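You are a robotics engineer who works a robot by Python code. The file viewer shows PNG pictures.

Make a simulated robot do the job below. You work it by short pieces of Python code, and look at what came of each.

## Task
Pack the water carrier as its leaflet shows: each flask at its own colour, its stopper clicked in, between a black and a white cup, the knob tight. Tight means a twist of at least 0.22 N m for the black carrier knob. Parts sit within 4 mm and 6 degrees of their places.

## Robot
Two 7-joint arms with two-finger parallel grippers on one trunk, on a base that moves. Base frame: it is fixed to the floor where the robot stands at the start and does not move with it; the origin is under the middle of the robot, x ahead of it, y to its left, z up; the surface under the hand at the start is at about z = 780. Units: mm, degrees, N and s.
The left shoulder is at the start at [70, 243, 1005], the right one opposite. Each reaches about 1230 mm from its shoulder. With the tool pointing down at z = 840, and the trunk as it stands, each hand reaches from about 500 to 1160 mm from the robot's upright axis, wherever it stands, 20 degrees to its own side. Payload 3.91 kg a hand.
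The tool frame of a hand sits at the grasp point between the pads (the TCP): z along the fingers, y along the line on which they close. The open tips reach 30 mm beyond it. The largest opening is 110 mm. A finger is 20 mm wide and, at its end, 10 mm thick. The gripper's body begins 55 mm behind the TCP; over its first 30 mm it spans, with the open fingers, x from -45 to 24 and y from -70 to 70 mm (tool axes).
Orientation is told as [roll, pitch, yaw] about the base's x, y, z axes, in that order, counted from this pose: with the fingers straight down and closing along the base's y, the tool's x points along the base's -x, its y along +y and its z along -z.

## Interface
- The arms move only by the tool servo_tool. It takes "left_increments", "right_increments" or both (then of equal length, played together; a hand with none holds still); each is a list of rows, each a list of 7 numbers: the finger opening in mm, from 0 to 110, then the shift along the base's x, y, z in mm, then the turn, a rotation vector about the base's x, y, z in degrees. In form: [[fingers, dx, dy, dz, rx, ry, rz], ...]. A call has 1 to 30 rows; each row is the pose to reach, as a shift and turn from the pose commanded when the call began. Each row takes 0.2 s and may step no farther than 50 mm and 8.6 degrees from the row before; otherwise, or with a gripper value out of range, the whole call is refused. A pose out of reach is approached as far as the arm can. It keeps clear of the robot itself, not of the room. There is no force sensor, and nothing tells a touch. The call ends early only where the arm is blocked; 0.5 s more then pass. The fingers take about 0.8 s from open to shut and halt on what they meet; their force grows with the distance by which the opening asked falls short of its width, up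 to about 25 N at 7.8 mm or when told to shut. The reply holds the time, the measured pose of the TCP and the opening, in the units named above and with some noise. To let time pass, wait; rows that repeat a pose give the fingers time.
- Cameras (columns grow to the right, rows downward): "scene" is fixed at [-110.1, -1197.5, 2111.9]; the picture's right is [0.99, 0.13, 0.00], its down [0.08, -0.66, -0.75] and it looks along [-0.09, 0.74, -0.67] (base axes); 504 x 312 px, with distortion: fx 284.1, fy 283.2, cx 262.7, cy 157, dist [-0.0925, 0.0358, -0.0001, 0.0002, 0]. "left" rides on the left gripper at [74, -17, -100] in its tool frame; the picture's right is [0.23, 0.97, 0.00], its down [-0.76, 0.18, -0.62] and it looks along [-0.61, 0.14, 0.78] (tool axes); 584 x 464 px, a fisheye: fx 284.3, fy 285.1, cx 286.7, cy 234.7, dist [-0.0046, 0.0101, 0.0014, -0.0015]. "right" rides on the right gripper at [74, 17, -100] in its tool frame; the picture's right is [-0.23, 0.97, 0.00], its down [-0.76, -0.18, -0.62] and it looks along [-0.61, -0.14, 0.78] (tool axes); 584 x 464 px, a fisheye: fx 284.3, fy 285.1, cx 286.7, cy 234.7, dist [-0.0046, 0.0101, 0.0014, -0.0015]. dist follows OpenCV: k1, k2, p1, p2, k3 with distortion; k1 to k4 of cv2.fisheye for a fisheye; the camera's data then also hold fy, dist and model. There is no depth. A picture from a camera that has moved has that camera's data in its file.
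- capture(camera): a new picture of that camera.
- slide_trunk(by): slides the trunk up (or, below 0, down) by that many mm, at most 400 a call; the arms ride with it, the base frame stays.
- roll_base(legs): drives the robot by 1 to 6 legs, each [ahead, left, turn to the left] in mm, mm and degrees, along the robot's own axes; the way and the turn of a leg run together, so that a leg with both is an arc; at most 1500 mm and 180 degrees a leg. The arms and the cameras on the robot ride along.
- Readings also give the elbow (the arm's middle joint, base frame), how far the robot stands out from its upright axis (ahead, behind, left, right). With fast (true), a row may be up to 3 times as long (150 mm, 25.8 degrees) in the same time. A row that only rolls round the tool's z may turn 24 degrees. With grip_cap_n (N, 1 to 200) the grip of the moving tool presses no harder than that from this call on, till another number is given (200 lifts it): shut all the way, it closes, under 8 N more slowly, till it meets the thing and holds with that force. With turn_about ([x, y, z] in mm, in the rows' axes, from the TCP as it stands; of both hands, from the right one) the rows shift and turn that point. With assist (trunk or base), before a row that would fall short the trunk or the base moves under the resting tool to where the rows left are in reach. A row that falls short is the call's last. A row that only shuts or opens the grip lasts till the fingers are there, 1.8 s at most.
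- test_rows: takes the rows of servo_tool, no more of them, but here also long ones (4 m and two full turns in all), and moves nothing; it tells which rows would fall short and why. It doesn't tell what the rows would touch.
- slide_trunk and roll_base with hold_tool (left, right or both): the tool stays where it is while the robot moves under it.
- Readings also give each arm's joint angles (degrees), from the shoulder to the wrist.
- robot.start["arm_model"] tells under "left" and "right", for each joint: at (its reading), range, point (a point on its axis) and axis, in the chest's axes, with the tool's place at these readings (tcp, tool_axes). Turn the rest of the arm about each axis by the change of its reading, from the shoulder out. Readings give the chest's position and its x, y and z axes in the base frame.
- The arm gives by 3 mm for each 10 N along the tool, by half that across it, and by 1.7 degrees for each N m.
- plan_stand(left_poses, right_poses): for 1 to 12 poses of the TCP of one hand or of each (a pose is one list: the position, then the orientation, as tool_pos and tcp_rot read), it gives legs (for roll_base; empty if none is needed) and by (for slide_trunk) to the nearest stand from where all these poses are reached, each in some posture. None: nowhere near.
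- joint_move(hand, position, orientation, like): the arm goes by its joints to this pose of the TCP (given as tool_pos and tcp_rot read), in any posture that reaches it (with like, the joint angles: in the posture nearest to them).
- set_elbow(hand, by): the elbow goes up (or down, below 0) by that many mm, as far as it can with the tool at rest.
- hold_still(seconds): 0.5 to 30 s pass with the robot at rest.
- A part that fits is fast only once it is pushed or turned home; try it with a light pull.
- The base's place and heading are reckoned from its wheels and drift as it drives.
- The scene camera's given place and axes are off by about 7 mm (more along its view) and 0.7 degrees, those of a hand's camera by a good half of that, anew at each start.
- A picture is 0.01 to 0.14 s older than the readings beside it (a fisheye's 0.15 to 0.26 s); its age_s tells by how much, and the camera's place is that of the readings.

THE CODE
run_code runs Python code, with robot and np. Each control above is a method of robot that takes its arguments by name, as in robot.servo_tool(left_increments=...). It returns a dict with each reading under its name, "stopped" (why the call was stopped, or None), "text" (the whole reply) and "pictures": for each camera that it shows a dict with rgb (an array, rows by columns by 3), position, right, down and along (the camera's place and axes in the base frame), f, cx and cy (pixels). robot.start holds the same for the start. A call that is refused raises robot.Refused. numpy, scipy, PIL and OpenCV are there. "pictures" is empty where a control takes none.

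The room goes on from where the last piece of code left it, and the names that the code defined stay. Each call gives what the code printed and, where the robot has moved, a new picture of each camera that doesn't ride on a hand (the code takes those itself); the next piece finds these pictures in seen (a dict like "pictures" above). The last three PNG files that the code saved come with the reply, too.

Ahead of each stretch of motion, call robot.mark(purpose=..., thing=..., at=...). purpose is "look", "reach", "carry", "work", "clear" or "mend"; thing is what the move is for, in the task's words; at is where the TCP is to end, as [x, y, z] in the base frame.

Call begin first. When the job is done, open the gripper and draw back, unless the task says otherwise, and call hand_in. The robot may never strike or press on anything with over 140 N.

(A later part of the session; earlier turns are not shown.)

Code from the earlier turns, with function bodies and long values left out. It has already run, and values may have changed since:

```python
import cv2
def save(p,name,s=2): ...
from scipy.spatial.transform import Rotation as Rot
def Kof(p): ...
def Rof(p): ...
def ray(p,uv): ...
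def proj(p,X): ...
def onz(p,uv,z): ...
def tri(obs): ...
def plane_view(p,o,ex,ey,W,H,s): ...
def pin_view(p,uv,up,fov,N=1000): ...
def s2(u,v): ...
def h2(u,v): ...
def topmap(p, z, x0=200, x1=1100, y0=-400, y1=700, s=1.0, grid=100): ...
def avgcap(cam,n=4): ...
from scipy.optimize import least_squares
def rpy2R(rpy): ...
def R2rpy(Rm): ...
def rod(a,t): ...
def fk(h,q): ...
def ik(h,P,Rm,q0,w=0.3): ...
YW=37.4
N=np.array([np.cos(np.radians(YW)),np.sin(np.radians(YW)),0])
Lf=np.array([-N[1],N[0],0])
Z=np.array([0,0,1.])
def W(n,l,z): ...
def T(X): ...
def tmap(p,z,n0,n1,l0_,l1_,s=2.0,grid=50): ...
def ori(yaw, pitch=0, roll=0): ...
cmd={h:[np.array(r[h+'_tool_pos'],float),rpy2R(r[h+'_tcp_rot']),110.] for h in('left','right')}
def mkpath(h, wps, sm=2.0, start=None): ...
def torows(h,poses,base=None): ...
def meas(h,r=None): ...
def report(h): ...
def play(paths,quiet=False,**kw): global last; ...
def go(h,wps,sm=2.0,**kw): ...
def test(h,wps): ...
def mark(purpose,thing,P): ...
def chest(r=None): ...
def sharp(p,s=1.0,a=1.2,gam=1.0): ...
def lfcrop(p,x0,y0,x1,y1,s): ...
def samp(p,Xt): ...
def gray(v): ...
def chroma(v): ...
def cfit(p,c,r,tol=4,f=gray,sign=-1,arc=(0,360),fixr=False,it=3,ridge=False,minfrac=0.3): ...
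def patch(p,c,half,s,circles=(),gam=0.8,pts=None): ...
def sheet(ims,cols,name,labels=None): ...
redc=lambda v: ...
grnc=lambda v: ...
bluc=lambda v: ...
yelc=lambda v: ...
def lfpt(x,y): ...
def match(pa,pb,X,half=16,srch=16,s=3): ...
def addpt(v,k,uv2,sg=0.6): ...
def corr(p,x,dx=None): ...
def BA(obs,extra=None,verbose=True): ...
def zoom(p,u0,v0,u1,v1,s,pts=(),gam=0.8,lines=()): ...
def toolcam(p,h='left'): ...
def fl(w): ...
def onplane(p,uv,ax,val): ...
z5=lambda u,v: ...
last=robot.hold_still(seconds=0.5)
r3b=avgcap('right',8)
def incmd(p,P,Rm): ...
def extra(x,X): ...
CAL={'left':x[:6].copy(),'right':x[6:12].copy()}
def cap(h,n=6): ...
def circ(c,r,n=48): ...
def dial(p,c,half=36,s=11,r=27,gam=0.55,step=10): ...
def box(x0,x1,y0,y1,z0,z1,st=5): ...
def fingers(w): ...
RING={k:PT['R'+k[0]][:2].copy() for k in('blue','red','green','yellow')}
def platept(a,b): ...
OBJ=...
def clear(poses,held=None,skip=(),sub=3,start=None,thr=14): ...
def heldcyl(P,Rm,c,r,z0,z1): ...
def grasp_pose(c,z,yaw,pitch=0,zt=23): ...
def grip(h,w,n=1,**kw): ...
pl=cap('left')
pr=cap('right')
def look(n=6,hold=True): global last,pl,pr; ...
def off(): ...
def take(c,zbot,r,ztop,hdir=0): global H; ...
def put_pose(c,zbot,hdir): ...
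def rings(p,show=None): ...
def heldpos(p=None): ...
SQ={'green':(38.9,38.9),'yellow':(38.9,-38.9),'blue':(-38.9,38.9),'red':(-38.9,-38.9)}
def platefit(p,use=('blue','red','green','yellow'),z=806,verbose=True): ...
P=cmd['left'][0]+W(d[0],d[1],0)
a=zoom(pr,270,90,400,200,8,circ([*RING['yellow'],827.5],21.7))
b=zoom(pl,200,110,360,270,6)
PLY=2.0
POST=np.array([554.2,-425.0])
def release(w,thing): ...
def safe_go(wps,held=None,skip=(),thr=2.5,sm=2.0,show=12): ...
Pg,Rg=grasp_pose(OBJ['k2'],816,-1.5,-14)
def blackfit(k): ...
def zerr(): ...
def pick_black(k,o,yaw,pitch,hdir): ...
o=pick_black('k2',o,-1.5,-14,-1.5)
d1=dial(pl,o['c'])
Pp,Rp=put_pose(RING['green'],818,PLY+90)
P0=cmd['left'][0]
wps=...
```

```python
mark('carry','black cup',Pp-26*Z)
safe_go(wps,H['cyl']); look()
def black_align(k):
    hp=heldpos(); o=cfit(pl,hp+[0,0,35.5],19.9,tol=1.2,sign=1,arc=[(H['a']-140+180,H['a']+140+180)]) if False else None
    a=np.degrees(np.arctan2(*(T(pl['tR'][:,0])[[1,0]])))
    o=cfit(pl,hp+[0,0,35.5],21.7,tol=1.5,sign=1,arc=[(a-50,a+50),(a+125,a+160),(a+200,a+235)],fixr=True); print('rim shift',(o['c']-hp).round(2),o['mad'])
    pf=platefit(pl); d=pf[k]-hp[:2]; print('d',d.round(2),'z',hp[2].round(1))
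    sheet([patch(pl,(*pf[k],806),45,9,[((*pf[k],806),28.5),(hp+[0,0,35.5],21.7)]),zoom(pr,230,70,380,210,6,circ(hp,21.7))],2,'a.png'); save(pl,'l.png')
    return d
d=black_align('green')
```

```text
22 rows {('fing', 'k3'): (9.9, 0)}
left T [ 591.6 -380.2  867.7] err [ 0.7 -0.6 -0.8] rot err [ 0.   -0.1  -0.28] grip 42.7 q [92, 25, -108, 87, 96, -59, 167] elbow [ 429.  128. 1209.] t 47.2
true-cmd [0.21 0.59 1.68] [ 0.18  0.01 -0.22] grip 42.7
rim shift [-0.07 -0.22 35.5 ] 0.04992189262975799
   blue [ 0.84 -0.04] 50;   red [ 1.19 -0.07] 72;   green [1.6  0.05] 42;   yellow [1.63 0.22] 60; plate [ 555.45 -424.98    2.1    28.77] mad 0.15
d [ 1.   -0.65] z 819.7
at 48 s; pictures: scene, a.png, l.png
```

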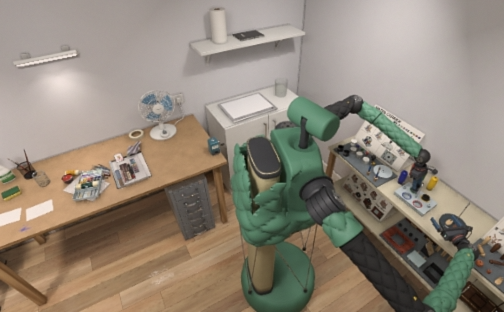

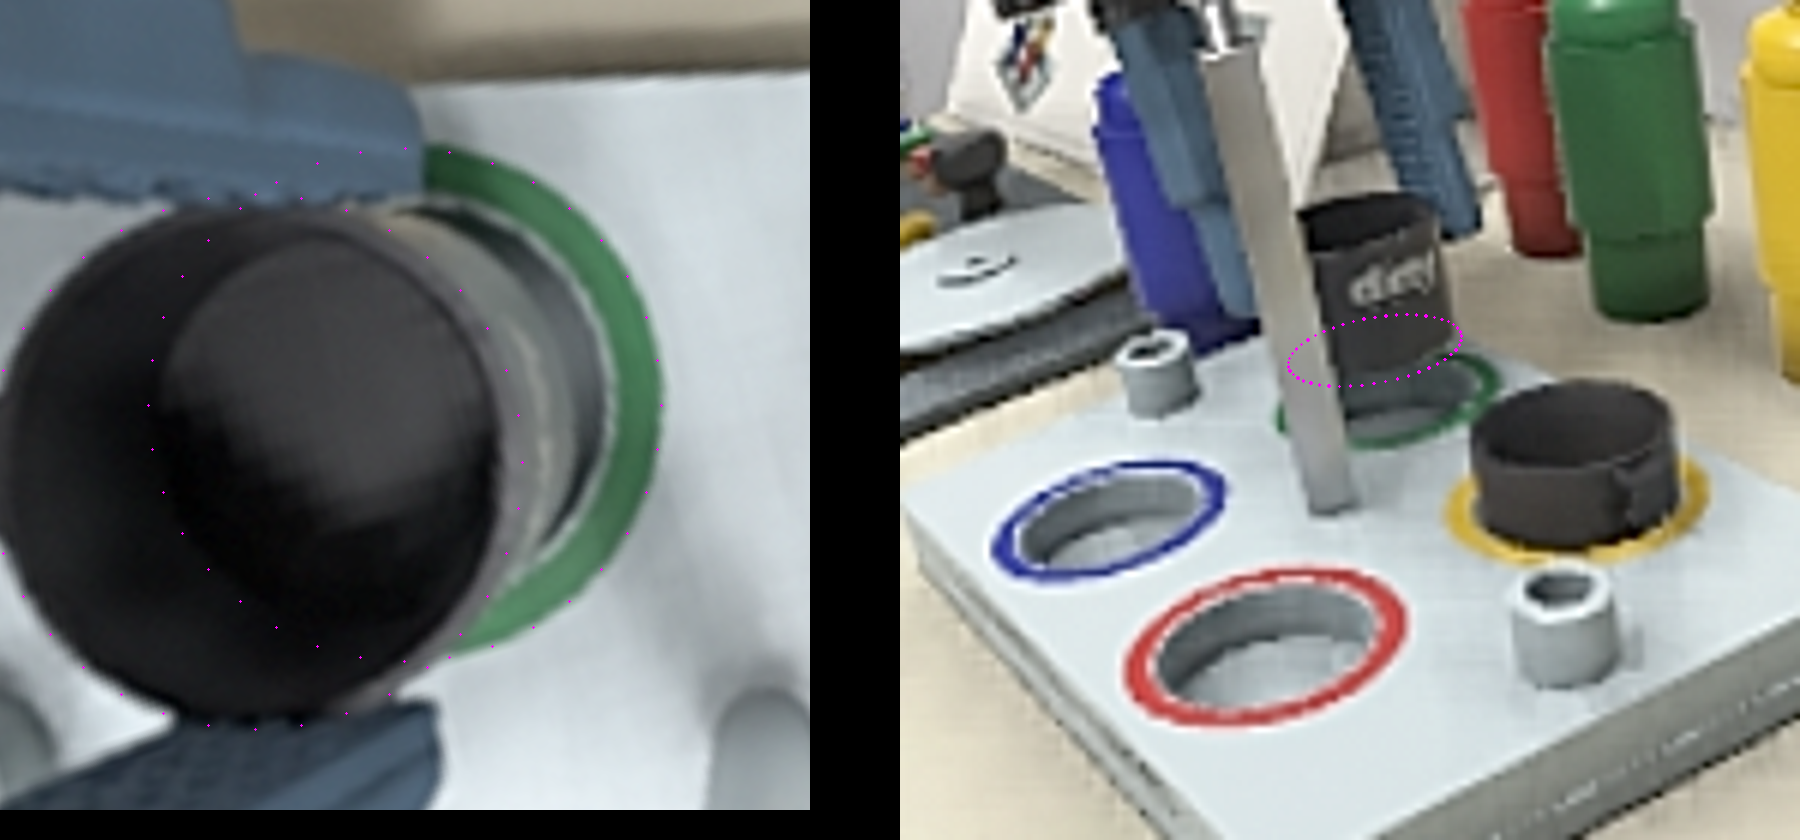

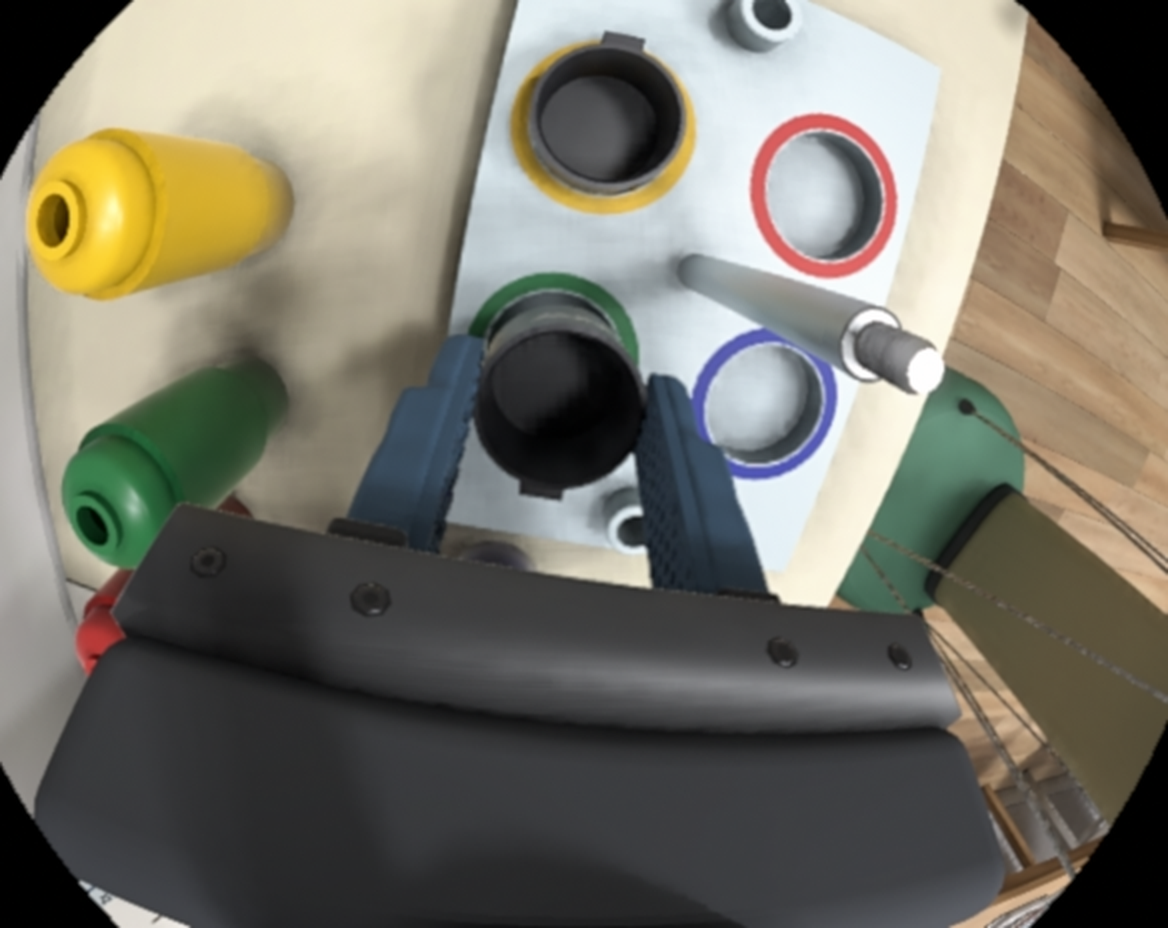

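```python
FS={'blue':bluc,'red':redc,'green':grnc,'yellow':yelc}
def localize(p,use=('blue','red','green','yellow'),verbose=True):
    UV=[];C=[]
    for k in use:
        o=cfit(p,(*RING[k],806),28.5,tol=3.5,f=FS[k],sign=-1,minfrac=0.6,fixr=True)
        if o is None: continue
        good=np.abs(np.linalg.norm(o['pts']-o['c'][:2],axis=1)-28.5)<1.0
        if good.sum()>=10:
            UV+=[proj(p,W(*q,806)) for q in o['pts'][good]]; C+=[RING[k]]*good.sum()
    UV=np.array(UV);C=np.array(C); D=ray(p,UV)
    def f(x):
        d=Rot.from_rotvec(x[3:6],degrees=True).apply(D); o=p['position']+x[:3]
        X=T(o+d*((806-o[2])/d[:,2])[:,None])
        return np.r_[(np.linalg.norm(X[:,:2]-C,axis=1)-28.5-x[6])/0.4,x[:3]/[3,3,1.2],x[3:5]/0.15,x[5]/0.5,x[6]/0.15]
    s=least_squares(f,np.zeros(7),loss='soft_l1'); x=s.x
    q=corr(p,np.zeros(6),x[:6]); dR=Rot.from_rotvec(x[3:6],degrees=True).as_matrix()
    q['tR']=dR@p['tR']; q['tP']=q['position']+dR@(p['tP']-p['position'])
    if verbose: print(' localize',T(x[:3]).round(2),T(x[3:6]).round(2),'dr',x[6].round(2),'n',len(UV),'mad',(np.median(np.abs(s.fun[:-7]))*.4).round(2),'tool-cmd',T(q['tP']-cmd['left'][0]).round(2))
    return q
ql=localize(pl); hp=heldpos(ql); d=RING['green']-hp[:2]; print(d,hp[2])
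def insert(d,dz1,dz2,lim=2.2,v=7):
    P=cmd['left'][0]+W(d[0],d[1],0); z0=zerr()
    go('left',[(P-min(6,dz1/2)*Z,None,None,8),(P-dz1*Z,None,None,v)],0.8)
    if zerr()>lim: raise RuntimeError('caught on the edge')
    go('left',[(P-dz2*Z,None,None,v)],0.8)
insert(d,hp[2]-801,hp[2]-790.3)
look(); ql=localize(pl); print(heldpos(ql).round(2),RING['green'])
sheet([zoom(pr,260,90,390,200,7,circ([*RING['green'],826],21.7)),zoom(pl,200,110,360,270,5)],2,'a.png')
```

```text
localize [-1.55 -0.37 -0.85] [ 0.07  0.01 -0.06] dr 0.15 n 224 mad 0.08 tool-cmd [-1.3   0.39  0.89]
[ 1.34524864 -0.60533156] 818.8719826992067
left T [ 590.8 -380.6  850. ] err [-1.5 -0.4 -0.7] rot err [ 0.1  -0.09 -0.28] grip 42.7 q [91, 25, -108, 86, 95, -58, 167] elbow [ 432.  127. 1198.] t 48.5
left T [ 592.2 -378.5  847.4] err [-0.1  1.7  7.4] rot err [-0.4  -0.11 -0.18] grip 43.0 q [90, 25, -108, 86, 94, -58, 166] elbow [ 432.  126. 1192.] t 49.5
true-cmd [-0.71  2.86  7.81] [-0.31 -0.13 -0.23] grip 42.2
 localize [-0.11 -1.28 -0.62] [ 0.1   0.21 -0.  ] dr 0.16 n 221 mad 0.07 tool-cmd [-1.25  1.79  7.33]
[ 591.72 -383.77  796.77] [ 591.71871275 -384.76610641]
at 50 s; pictures: scene, a.png
```

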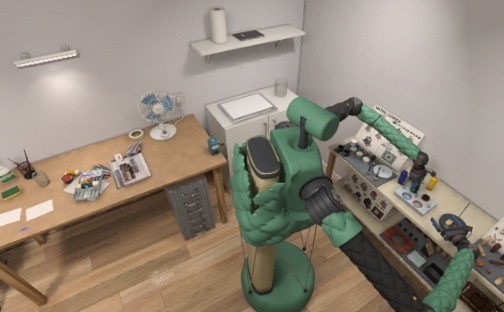

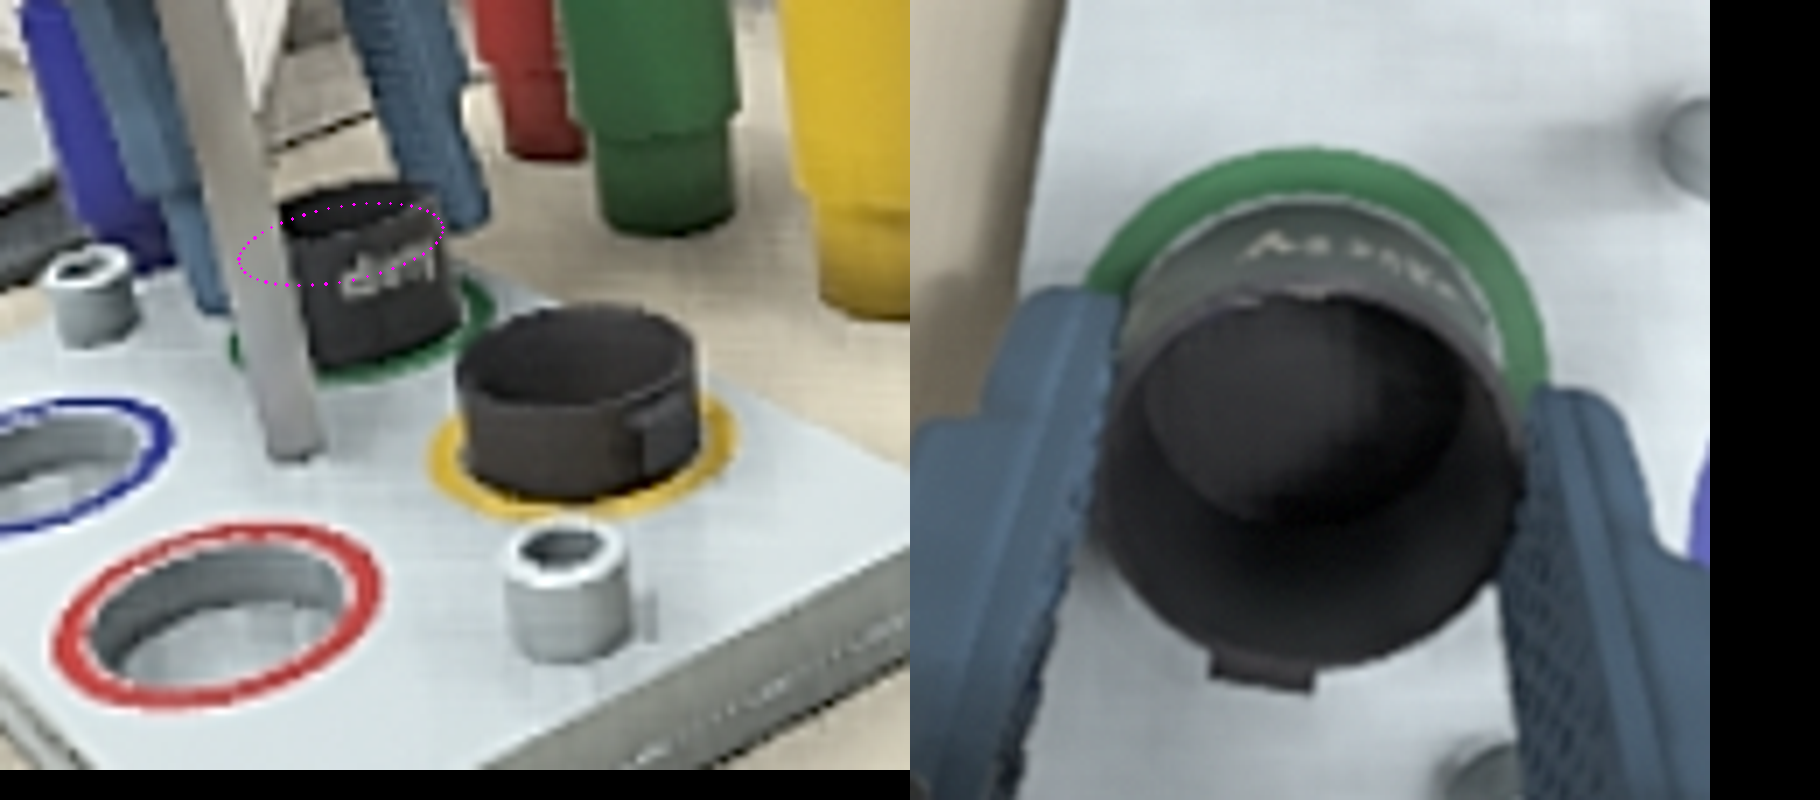

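```python
hp=heldpos(ql)
ov=circ(hp+[0,0,35.5],21.7)+circ(hp+[0,0,2],19.9)
p0=H['pic']; hp0=heldpos(p0)
a=zoom(p0,220,130,340,265,7,circ(hp0+[0,0,35.5],21.7)+circ(hp0+[0,0,2],19.9)+circ(hp0,21.7),gam=0.5); b=zoom(ql,220,130,340,265,7,ov+circ([*RING['green'],806],22.7),gam=0.5)
sheet([a,b],2,'a.png'); save(pl,'l.png'); save(pr,'r.png')
```

```text
at 50 s; pictures: a.png, l.png, r.png
```

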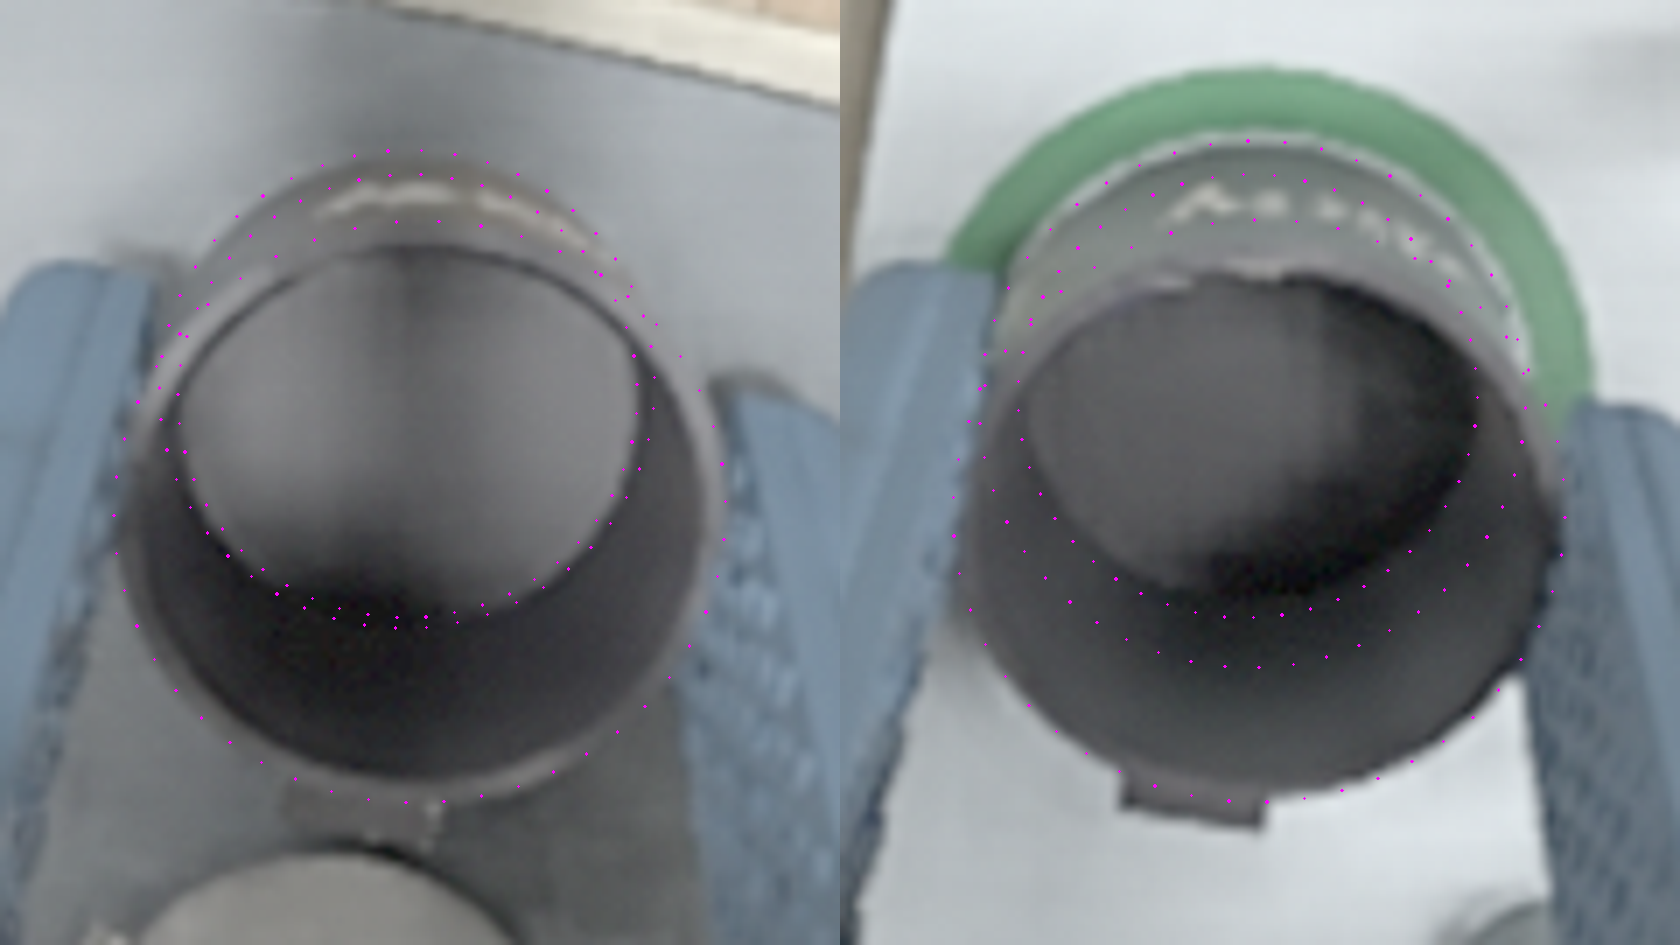

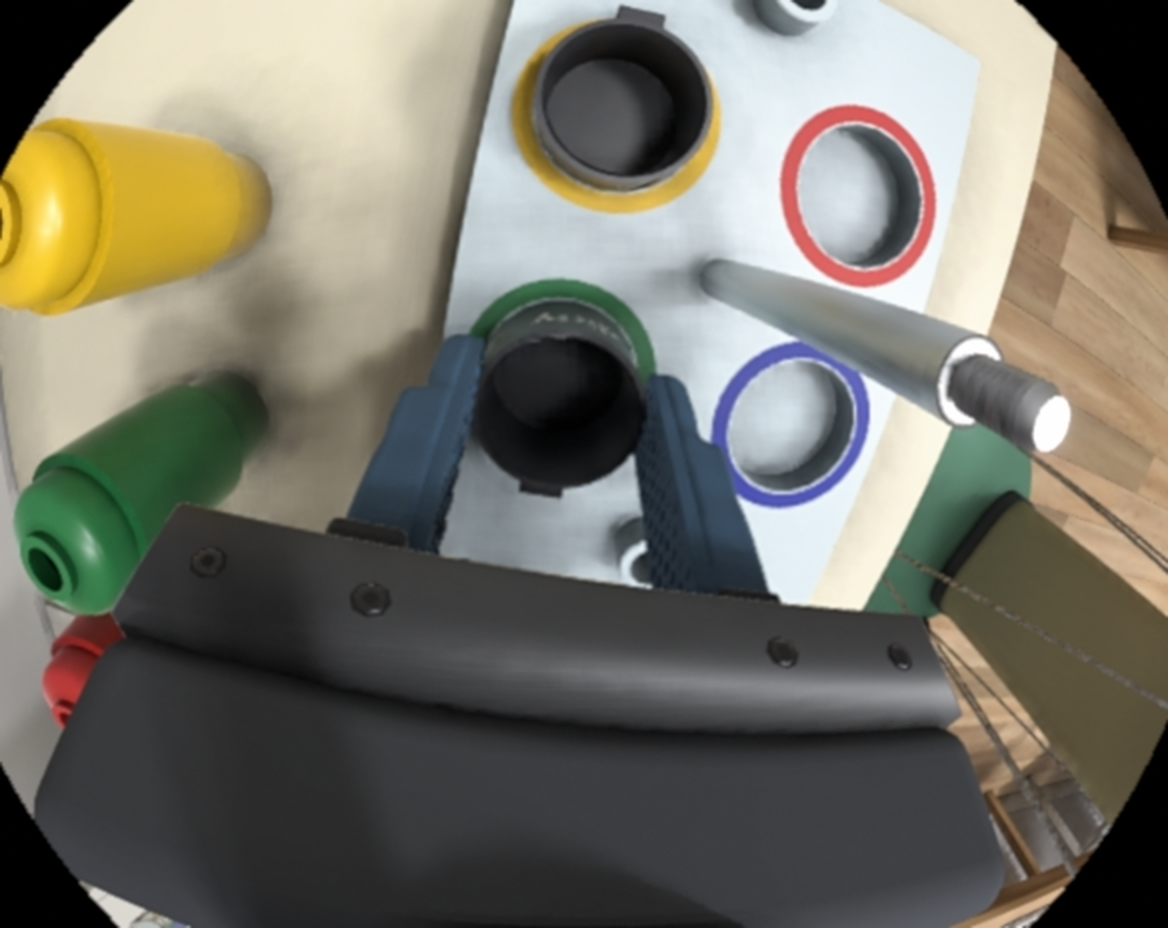

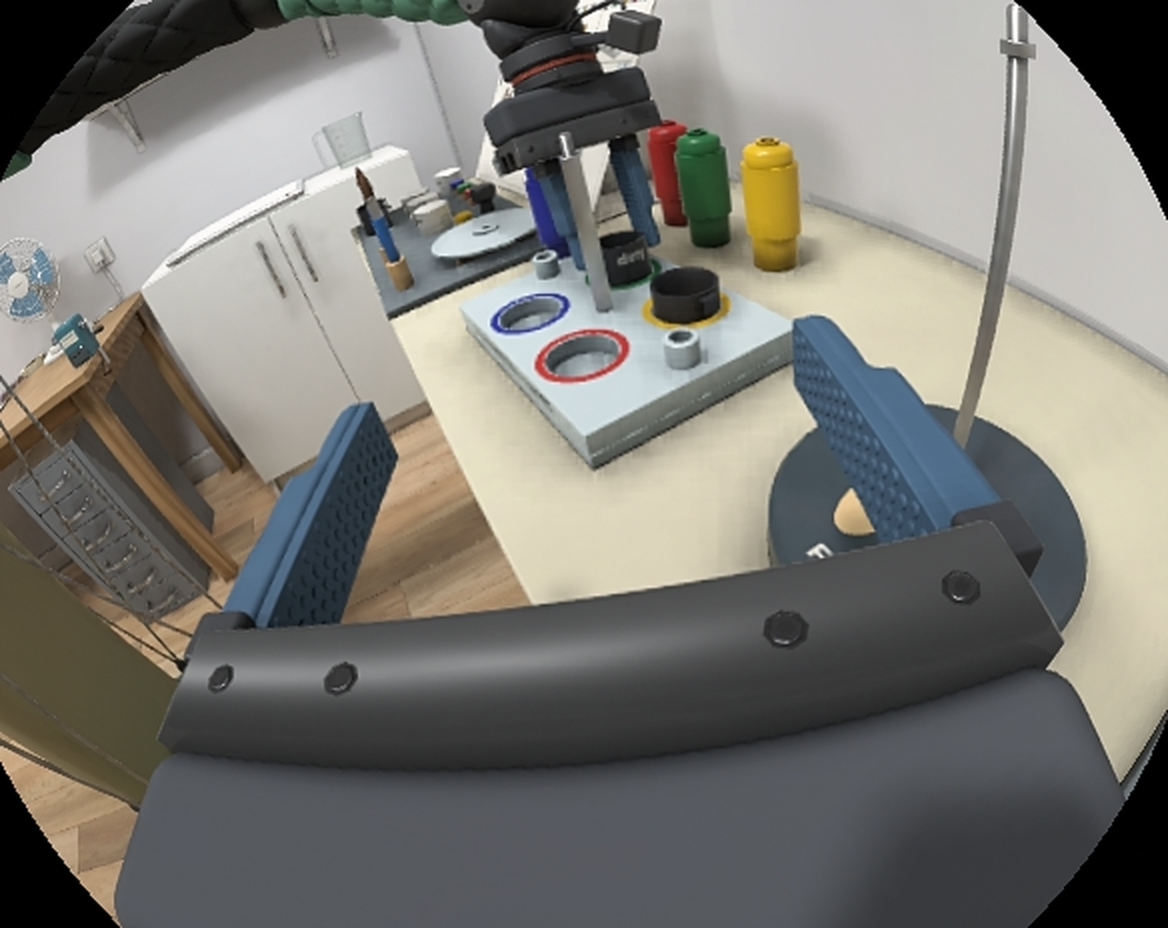

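```python
def zp(u,v): return (220+(u-840+.5)/7-.5,130+(v+.5)/7-.5)
rim_in=[zp(*a) for a in[(1260,276),(1150,291),(1070,340),(1380,294),(1470,358),(1530,460)]]
rim_out=[zp(*a) for a in[(1270,797),(1090,752),(1000,665),(1400,765),(1480,710)]]
floor=[zp(*a) for a in[(1030,420),(1055,500),(1130,570),(1280,596),(1400,555),(1465,470),(1478,410)]]
def cupres(x,p,hp):
    Rm=Rot.from_rotvec(x[2]*p['tR'][:,1],degrees=True).as_matrix(); G=W(*hp)+28*Z; sh=x[0]*Lf+x[1]*Z+x[3]*N
    res=[]
    for uvs,z,r in((rim_in,35.5,20.0),(rim_out,35.5,21.7),(floor,2,19.7)):
        c=np.array(circ(hp+[0,0,z],r,720)); uv=proj(p,(c-G)@Rm.T+G+sh)
        cc=uv.mean(0)
        for u in uvs:
            dd=np.linalg.norm(uv-u,axis=1); j=dd.argmin(); res.append(np.linalg.norm(u-cc)-np.linalg.norm(uv[j]-cc))
    return np.r_[res,x[1]*0.1]
s=least_squares(cupres,[0,1,3,0],args=(ql,hp),diff_step=1e-2,x_scale=1); print(s.x.round(2),s.fun.round(1),T(ql['tR'][:,1]))
x=s.x; Rm=Rot.from_rotvec(x[2]*ql['tR'][:,1],degrees=True).as_matrix(); G=W(*hp)+28*Z; sh=x[0]*Lf+x[1]*Z+x[3]*N
tf=lambda X:(np.array(X)-G)@Rm.T+G+sh
for nm,dl in(('near',-21.7),('ctr',0),('far',21.7)): print(nm,(T(tf(W(hp[0],hp[1]+dl,hp[2])))-[*RING['green'],0]).round(1))
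sheet([zoom(ql,220,130,340,265,7,list(tf(circ(hp+[0,0,35.5],21.7)))+list(tf(circ(hp+[0,0,2],19.7)))+list(tf(circ(hp,21.7))),gam=0.5),zoom(pr,280,100,350,160,12,list(tf(circ(hp+[0,0,35.5],21.7)))+list(tf(circ(hp,21.7))),gam=0.6)],2,'a.png')
```

```text
[ 1.64 -3.13  3.12 -0.7 ] [-0.9  0.2  0.3 -0.  -0.   0.4 -0.6 -0.2  0.3 -0.4 -0.   0.2  0.7  0.2
 -0.7  0.6  0.7  0.4 -0.3] [-0.99952205 -0.03087005  0.00164383]
near [-6.000e-01 -2.060e+01  7.949e+02]
ctr [-6.000e-01  1.100e+00  7.937e+02]
far [-6.000e-01  2.280e+01  7.925e+02]
at 50 s; pictures: a.png
```

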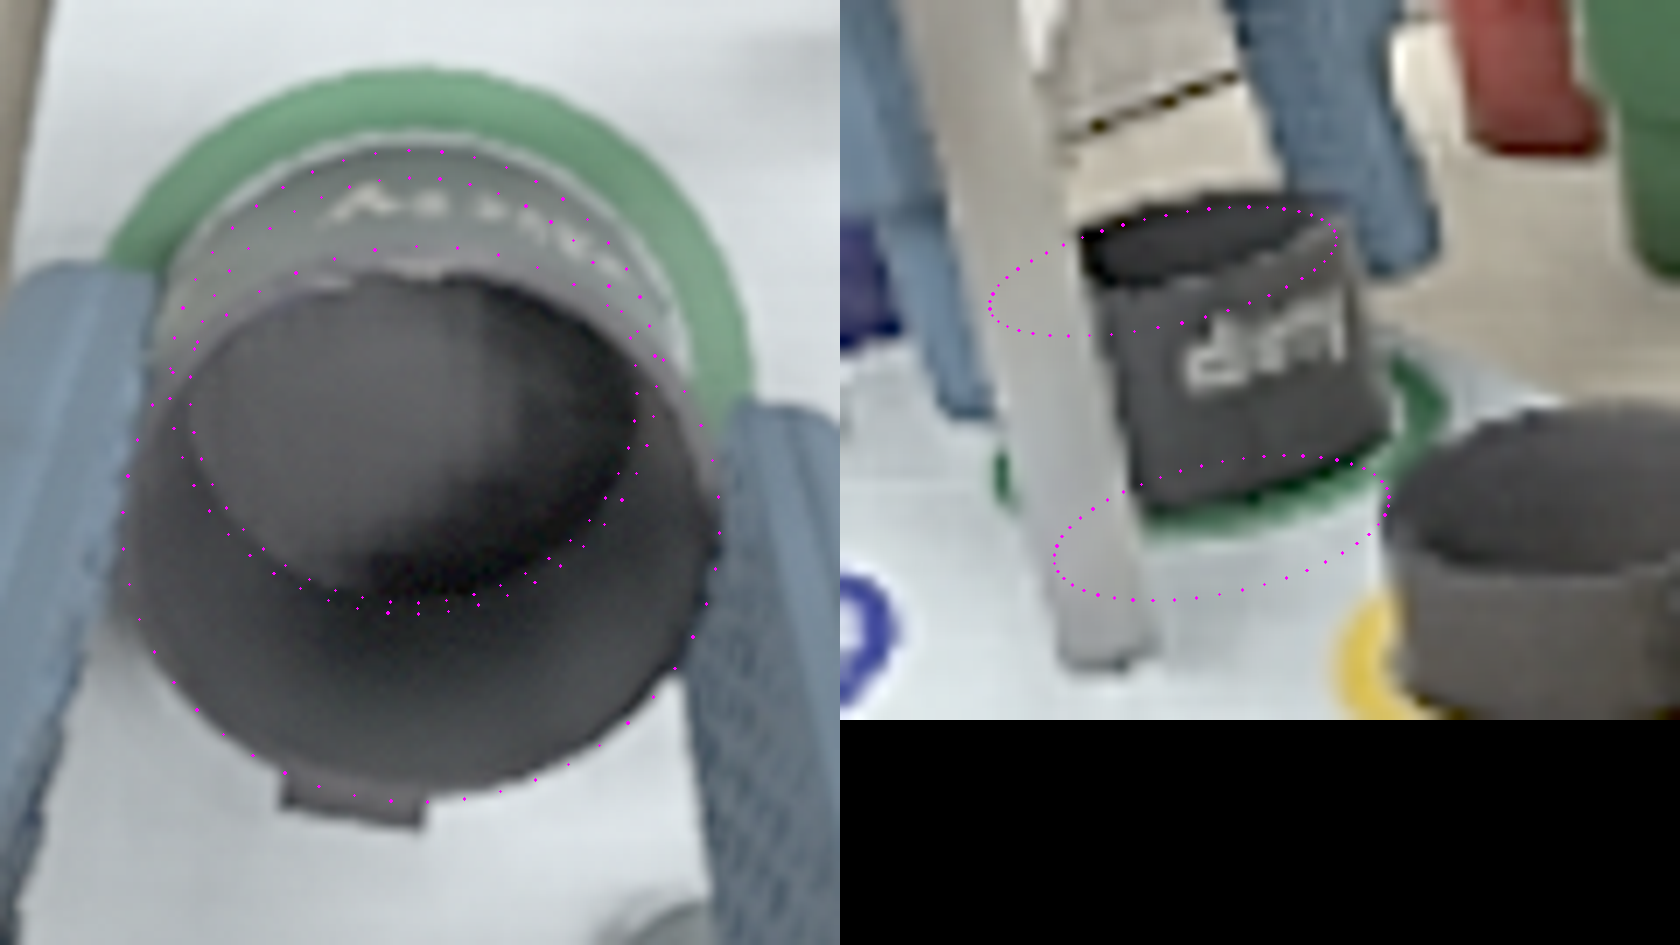

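```python
def locR(p):
    # anchor the side camera to the plate by the ring ridges
    obs_=[]
    for k in('blue','red','yellow'):
        o=cfit(p,(*RING[k],806),26,tol=3,f=FS[k],sign=1,ridge=True,it=4,fixr=True); obs_.append((o['uv'],W(*RING[k],806)))
    s=least_squares(lambda x:np.r_[np.concatenate([proj(corr(p,np.zeros(6),x),X)-uv for uv,X in obs_])/0.2,x[:3]/1.5,x[3:]/0.3],np.zeros(6))
    print(' side',s.x.round(2),s.fun[:6].round(1)); return corr(p,np.zeros(6),s.x)
QR=locR(r3b and corr(r3b,CAL['right']))
def side(p=None):
    q=dict(QR); q['rgb']=(p or pr)['rgb']; q.pop('spl',None); return q
print(cv2.phaseCorrelate(gray(r3b['rgb'][150:260,200:400].astype(float)),gray(pr['rgb'][150:260,200:400].astype(float))))
qr=side()
zr=lambda u,v:(280+(u-840+.5)/12-.5,100+(v+.5)/12-.5)
rr_=[zr(*a) for a in[(1130,288),(1230,272),(1310,243),(1090,228),(1170,203),(1270,192)]]
def res2(x):
    Rm=Rot.from_rotvec(x[2]*ql['tR'][:,1],degrees=True).as_matrix(); G=W(*hp)+28*Z; sh=x[0]*Lf+x[1]*Z+x[3]*N
    c=np.array(circ(hp+[0,0,35.5],21,720)); uv=proj(qr,(c-G)@Rm.T+G+sh)
    return np.r_[cupres(x,ql,hp)[:-1],[2*np.linalg.norm(uv-u,axis=1).min() for u in rr_]]
s=least_squares(res2,[1,1,8,0],diff_step=1e-2); x=s.x; print(x.round(2),s.fun.round(1))
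Rm=Rot.from_rotvec(x[2]*ql['tR'][:,1],degrees=True).as_matrix(); G=W(*hp)+28*Z; sh=x[0]*Lf+x[1]*Z+x[3]*N
np.set_printoptions(suppress=True)
for nm,dl in(('near',-21.7),('ctr',0),('far',21.7)): print(nm,(T(tf(W(hp[0],hp[1]+dl,hp[2])))-[*RING['green'],0]).round(1))
sheet([zoom(ql,220,130,340,265,7,list(tf(circ(hp+[0,0,35.5],21.7)))+list(tf(circ(hp+[0,0,2],19.7)))+list(tf(circ(hp,21.7))),gam=0.5),zoom(qr,280,100,350,160,12,list(tf(circ(hp+[0,0,35.5],21.7)))+list(tf(circ(hp,21.7)))+circ([*RING['yellow'],826],21.7),gam=0.6)],2,'a.png')
```

```text
side [-1.29  2.06 -0.46 -0.09  0.09  0.09] [ 0.7  0.4  0.1 -0.8 -0.8  0.4]
((0.05986603554391934, -0.13958058514870686), 0.9540017641633665)
[ 0.81 -0.1   5.12 -0.27] [-0.7  0.1 -0.1  0.3  0.   0.  -1.3 -1.1 -0.9 -1.1 -0.8 -0.   1.2  1.3
  0.7  1.4  0.7 -0.2  2.4  1.1  0.1  1.2  0.8  0.8]
near [ -0.2 -22.3 798.7]
ctr [ -0.2  -0.7 796.8]
far [ -0.2  20.9 794.9]
at 50 s; pictures: a.png
```

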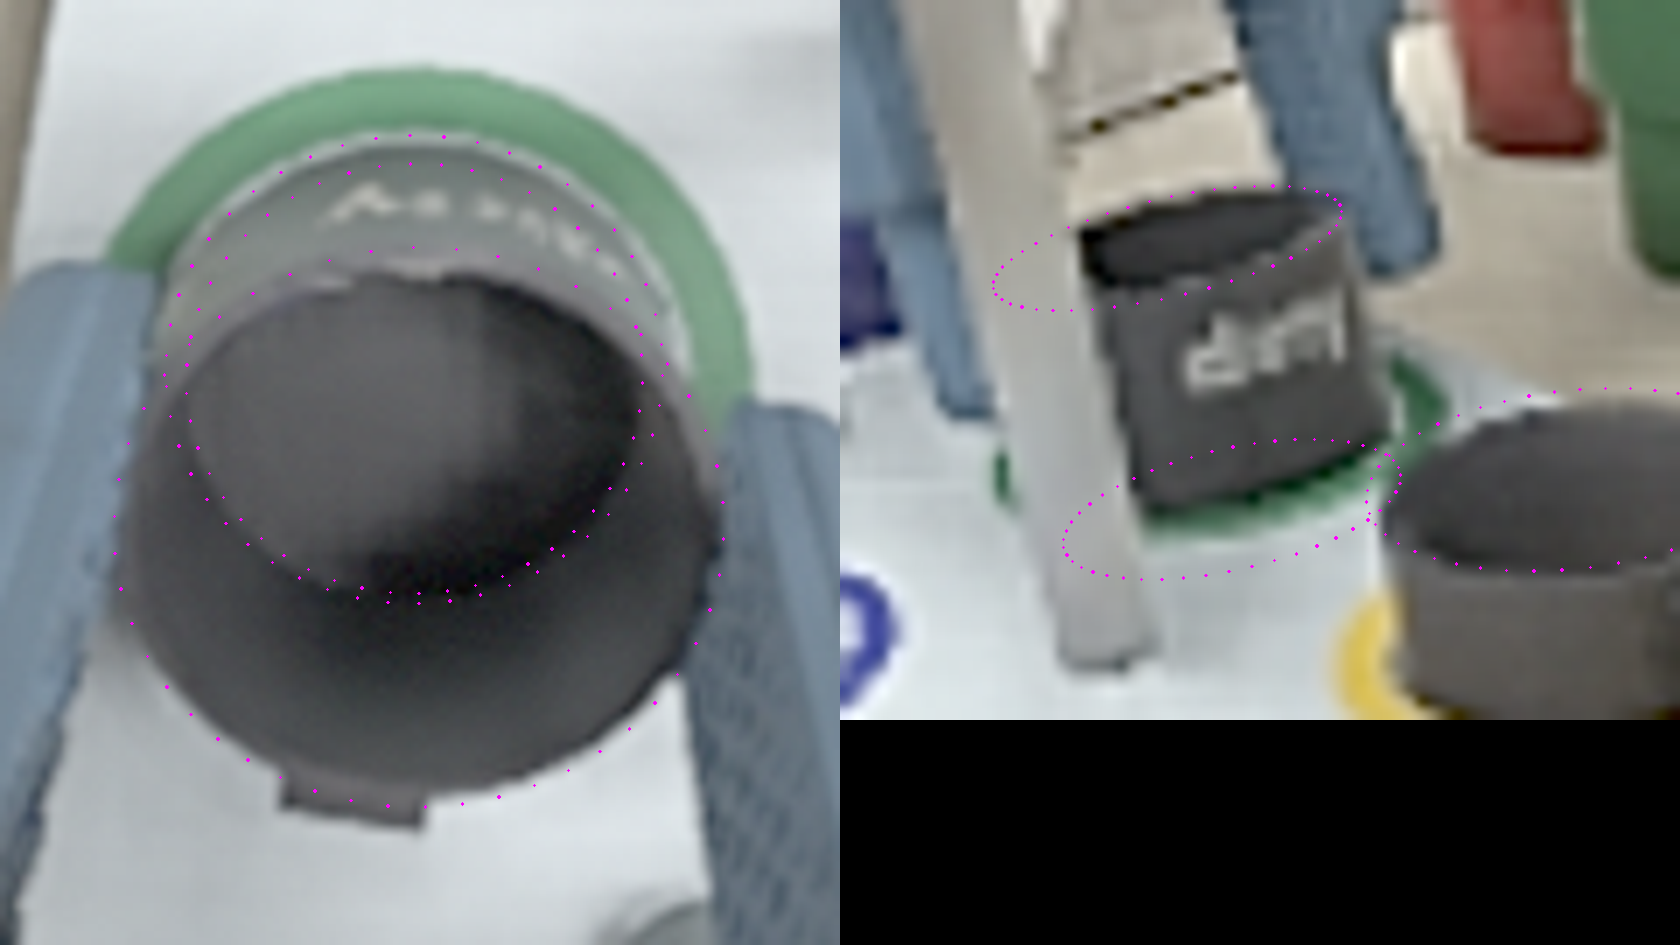

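```python
B=W(*RING['green'],797.5)
Rr=Rot.from_rotvec(-7*ql['tR'][:,1],degrees=True).as_matrix()
Pt=B+Rr@(ql['tP']-B)-W(-1.25,0.4,0.9); Rt=Rr@cmd['left'][1]
print(T(Pt),T(cmd['left'][0]),R2rpy(Rt))
H['p']=ql['tR'].T@(B-ql['tP']); H['cyl']=heldcyl(ql['tP'],ql['tR'],RING['green'],21.7,797.5,833)
mark('mend','black cup',Pt-7*Z)
safe_go([(Pt+0.5*Z,Rt,None,4)],None,sm=0.8,show=20)
look(); ql=localize(pl); print(heldpos(ql).round(2),RING['green']); hp=heldpos(ql)
sheet([zoom(ql,220,130,340,265,7,circ(hp+[0,0,35.5],21.7)+circ(hp+[0,0,2],19.7),gam=0.5),zoom(side(),280,100,350,160,12,circ(hp+[0,0,35.5],21.7),gam=0.6)],2,'a.png')
```

```text
[ 592.45010913 -384.93495801  846.79636502] [ 592.2573337  -380.21594254  839.9650769 ] [ -0.02765492   7.00006221 129.38342969]
3 rows {('body', 'stud'): (10.3, 2), ('fing', 'plate'): (3.1, 0), ('body', 'post'): (14.1, 2)}
left T [ 592.9 -384.2  849.4] err [0.5 0.7 2.1] rot err [-0.    0.03 -0.29] grip 42.2 q [92, 22, -110, 84, 95, -64, 168] elbow [ 435.   97. 1203.] t 51.0
true-cmd [0.24 1.48 2.89] [ 0.11  0.13 -0.06] grip 42.2
 localize [-1.19 -0.58  0.5 ] [ 0.03  0.05 -0.03] dr 0.21 n 211 mad 0.06 tool-cmd [-1.02  0.98  3.44]
[ 591.89 -383.87  800.54] [ 591.71871275 -384.76610641]
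at 52 s; pictures: scene, a.png
```

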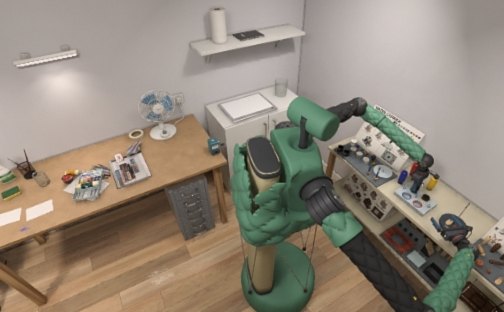

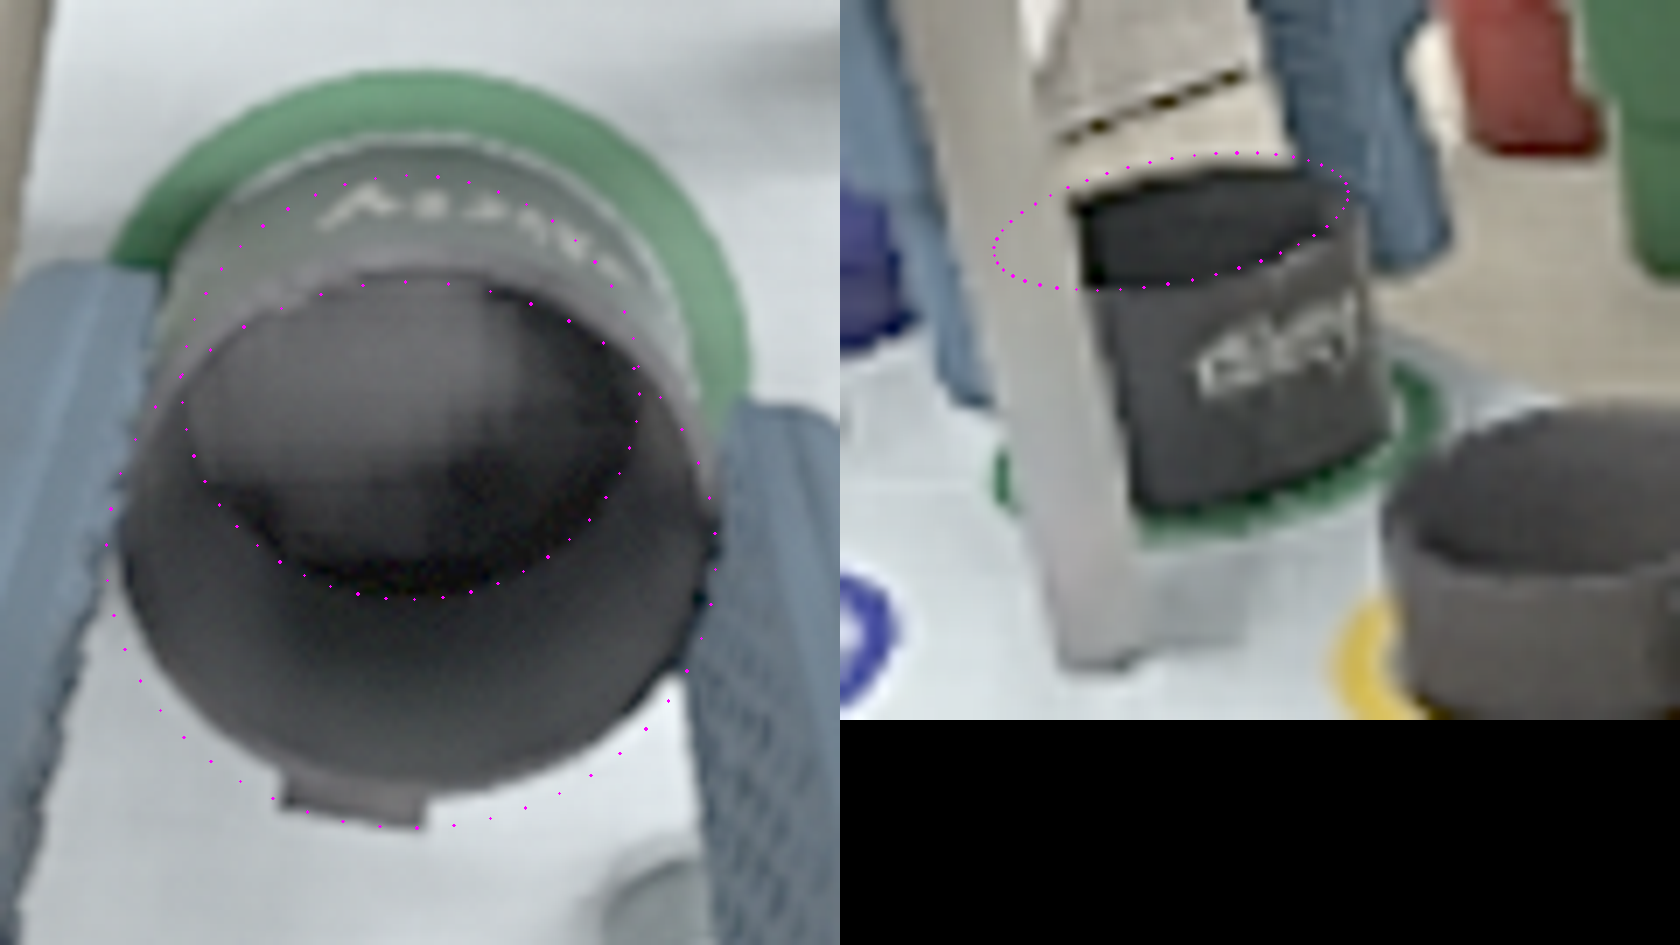

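```python
grip('left',50); look(); ql=localize(pl)
c=np.array([*RING['green'],826])
sheet([zoom(ql,220,130,340,265,7,circ(c,21.7)+circ(c-[0,0,33.5],19.7)+circ(c-[0,0,20],22.5),gam=0.5),zoom(side(),280,100,350,160,12,circ(c,21.7),gam=0.6)],2,'a.png')
```

```text
grip 50.2
true-cmd [-0.4   0.97  1.07] [ 0.13  0.03 -0.02] grip 50.2
 localize [-0.56 -1.97 -0.49] [ 0.15  0.25 -0.01] dr 0.2 n 212 mad 0.06 tool-cmd [-1.43 -0.71  0.81]
at 53 s; pictures: scene, a.png
```

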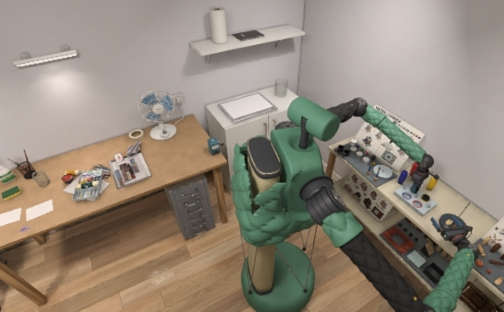

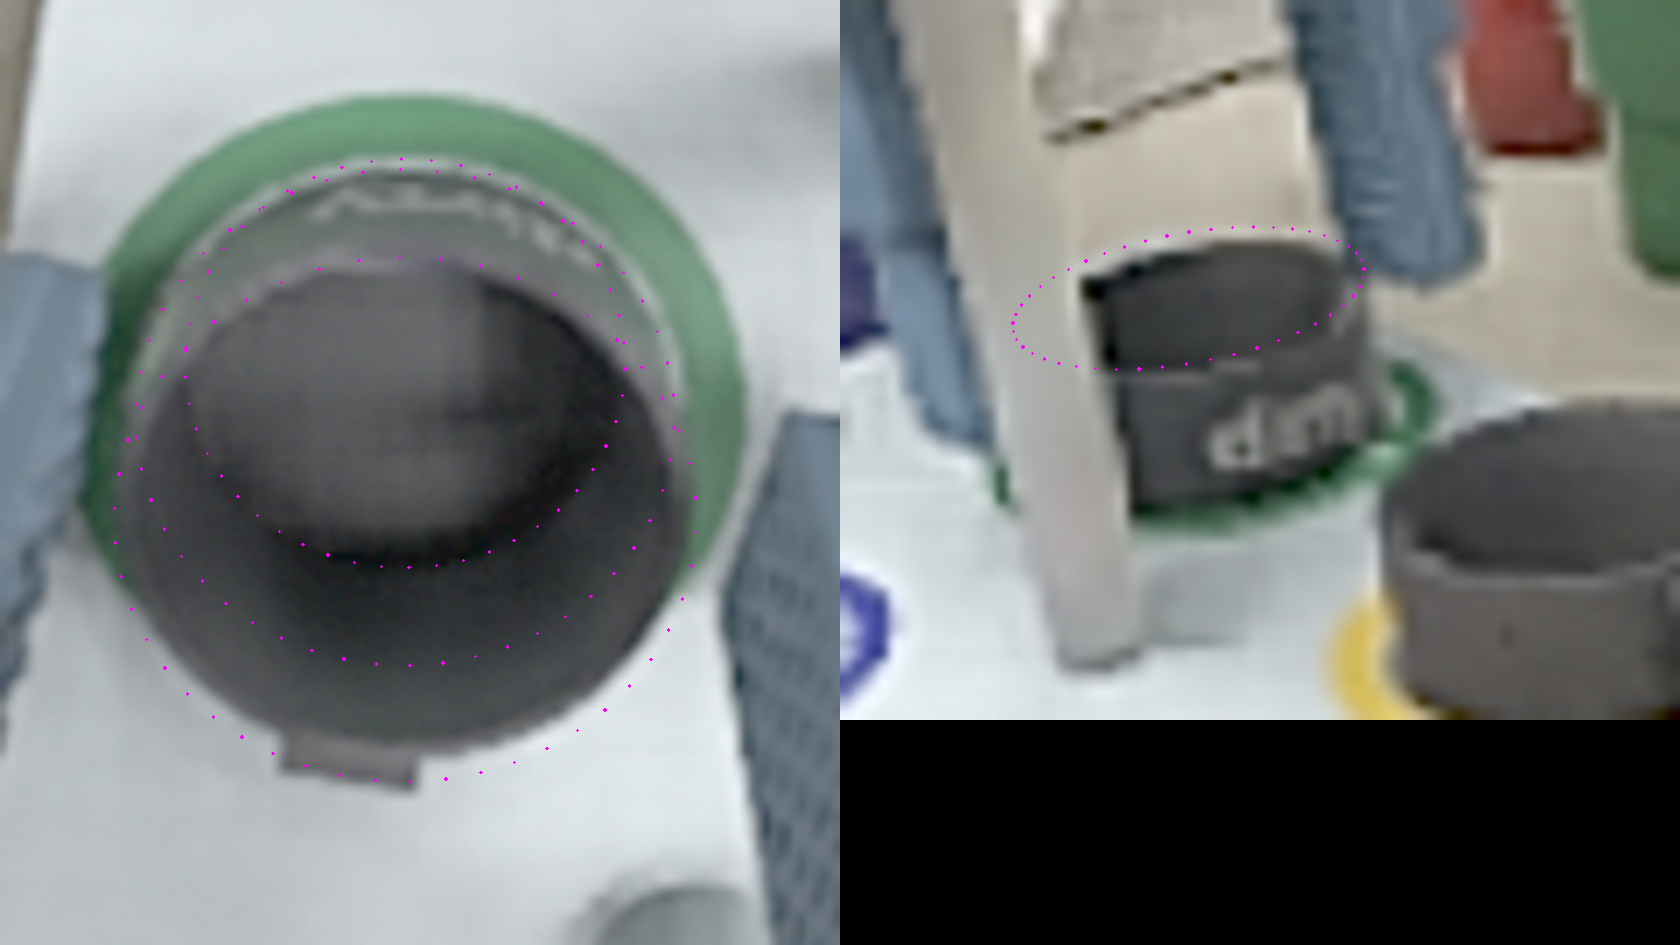

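```python
LOG=[]
_look=look
def look(n=6,hold=True):
    _look(n,hold); LOG.append(dict(l=pl,r=pr,cmd=[c.copy() if hasattr(c,'copy') else c for c in cmd['left']],t=last['clock']))
LOG.append(dict(l=pl,r=pr,cmd=list(cmd['left']),t=last['clock']))
print(T(ql['position']))
for z in(822,824,826):
    for k in('green','yellow'):
        o=cfit(ql,(*RING[k],z),20.8,tol=2.5,sign=1,ridge=True); o2=cfit(ql,(*RING[k],z),20,tol=2,sign=1,arc=[(120,420)] if k=='yellow' else [(-150,-30),(110,170),(10,70)])
        print(z,k,(o['c'][:2]-RING[k]).round(2),round(o['r'],2),round(o['mad'],2),round(o['n'],2),'| inner',(o2['c'][:2]-RING[k]).round(2),round(o2['r'],2),round(o2['mad'],2))
for k in('red','blue'):
    o=cfit(ql,(*RING[k],806),22.4,tol=1.2,sign=1); print(k,'hole',(o['c'][:2]-RING[k]).round(2),o['r'],o['mad'])
    o=cfit(ql,(*RING[k],806),23.5,tol=1.5,f=FS[k],sign=1); print(k,'ring inner',(o['c'][:2]-RING[k]).round(2),o['r'],o['mad'])
sheet([patch(ql,(*RING[k],824),33,12,[((*RING[k],824),21.7)],gam=0.55) for k in('green','yellow')]+[patch(ql,(*RING[k],806),33,12,[((*RING[k],806),22.5)],gam=1) for k in('blue','red')],2,'a.png')
```

```text
[ 607.40775123 -447.95952414  958.94316865]
822 green [-0.2   1.38] 22.01 0.2 0.76 | inner [0.01 1.36] 21.24 0.15
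822 yellow [ 0.49 -0.3 ] 21.03 0.09 0.89 | inner [ 0.4  -0.31] 20.41 0.0
824 green [0.06 0.41] 21.7 0.2 0.78 | inner [0.24 0.42] 20.94 0.1
824 yellow [ 0.68 -0.08] 20.73 0.1 0.88 | inner [ 0.58 -0.09] 20.11 0.0
826 green [ 0.28 -0.53] 21.39 0.2 0.78 | inner [ 0.46 -0.52] 20.62 0.11
826 yellow [0.87 0.15] 20.44 0.09 0.89 | inner [0.77 0.13] 19.82 0.01
red hole [0.24 0.  ] 22.234045344029095 0.08338464635718168
red ring inner [ 0.08 -0.03] 23.37838584323164 0.011715123855079668
blue hole [ 0.   -0.23] 21.908938060066664 0.17892184242522724
blue ring inner [-0.22 -0.52] 23.69436006284425 0.2412800742129022
at 53 s; pictures: a.png
```

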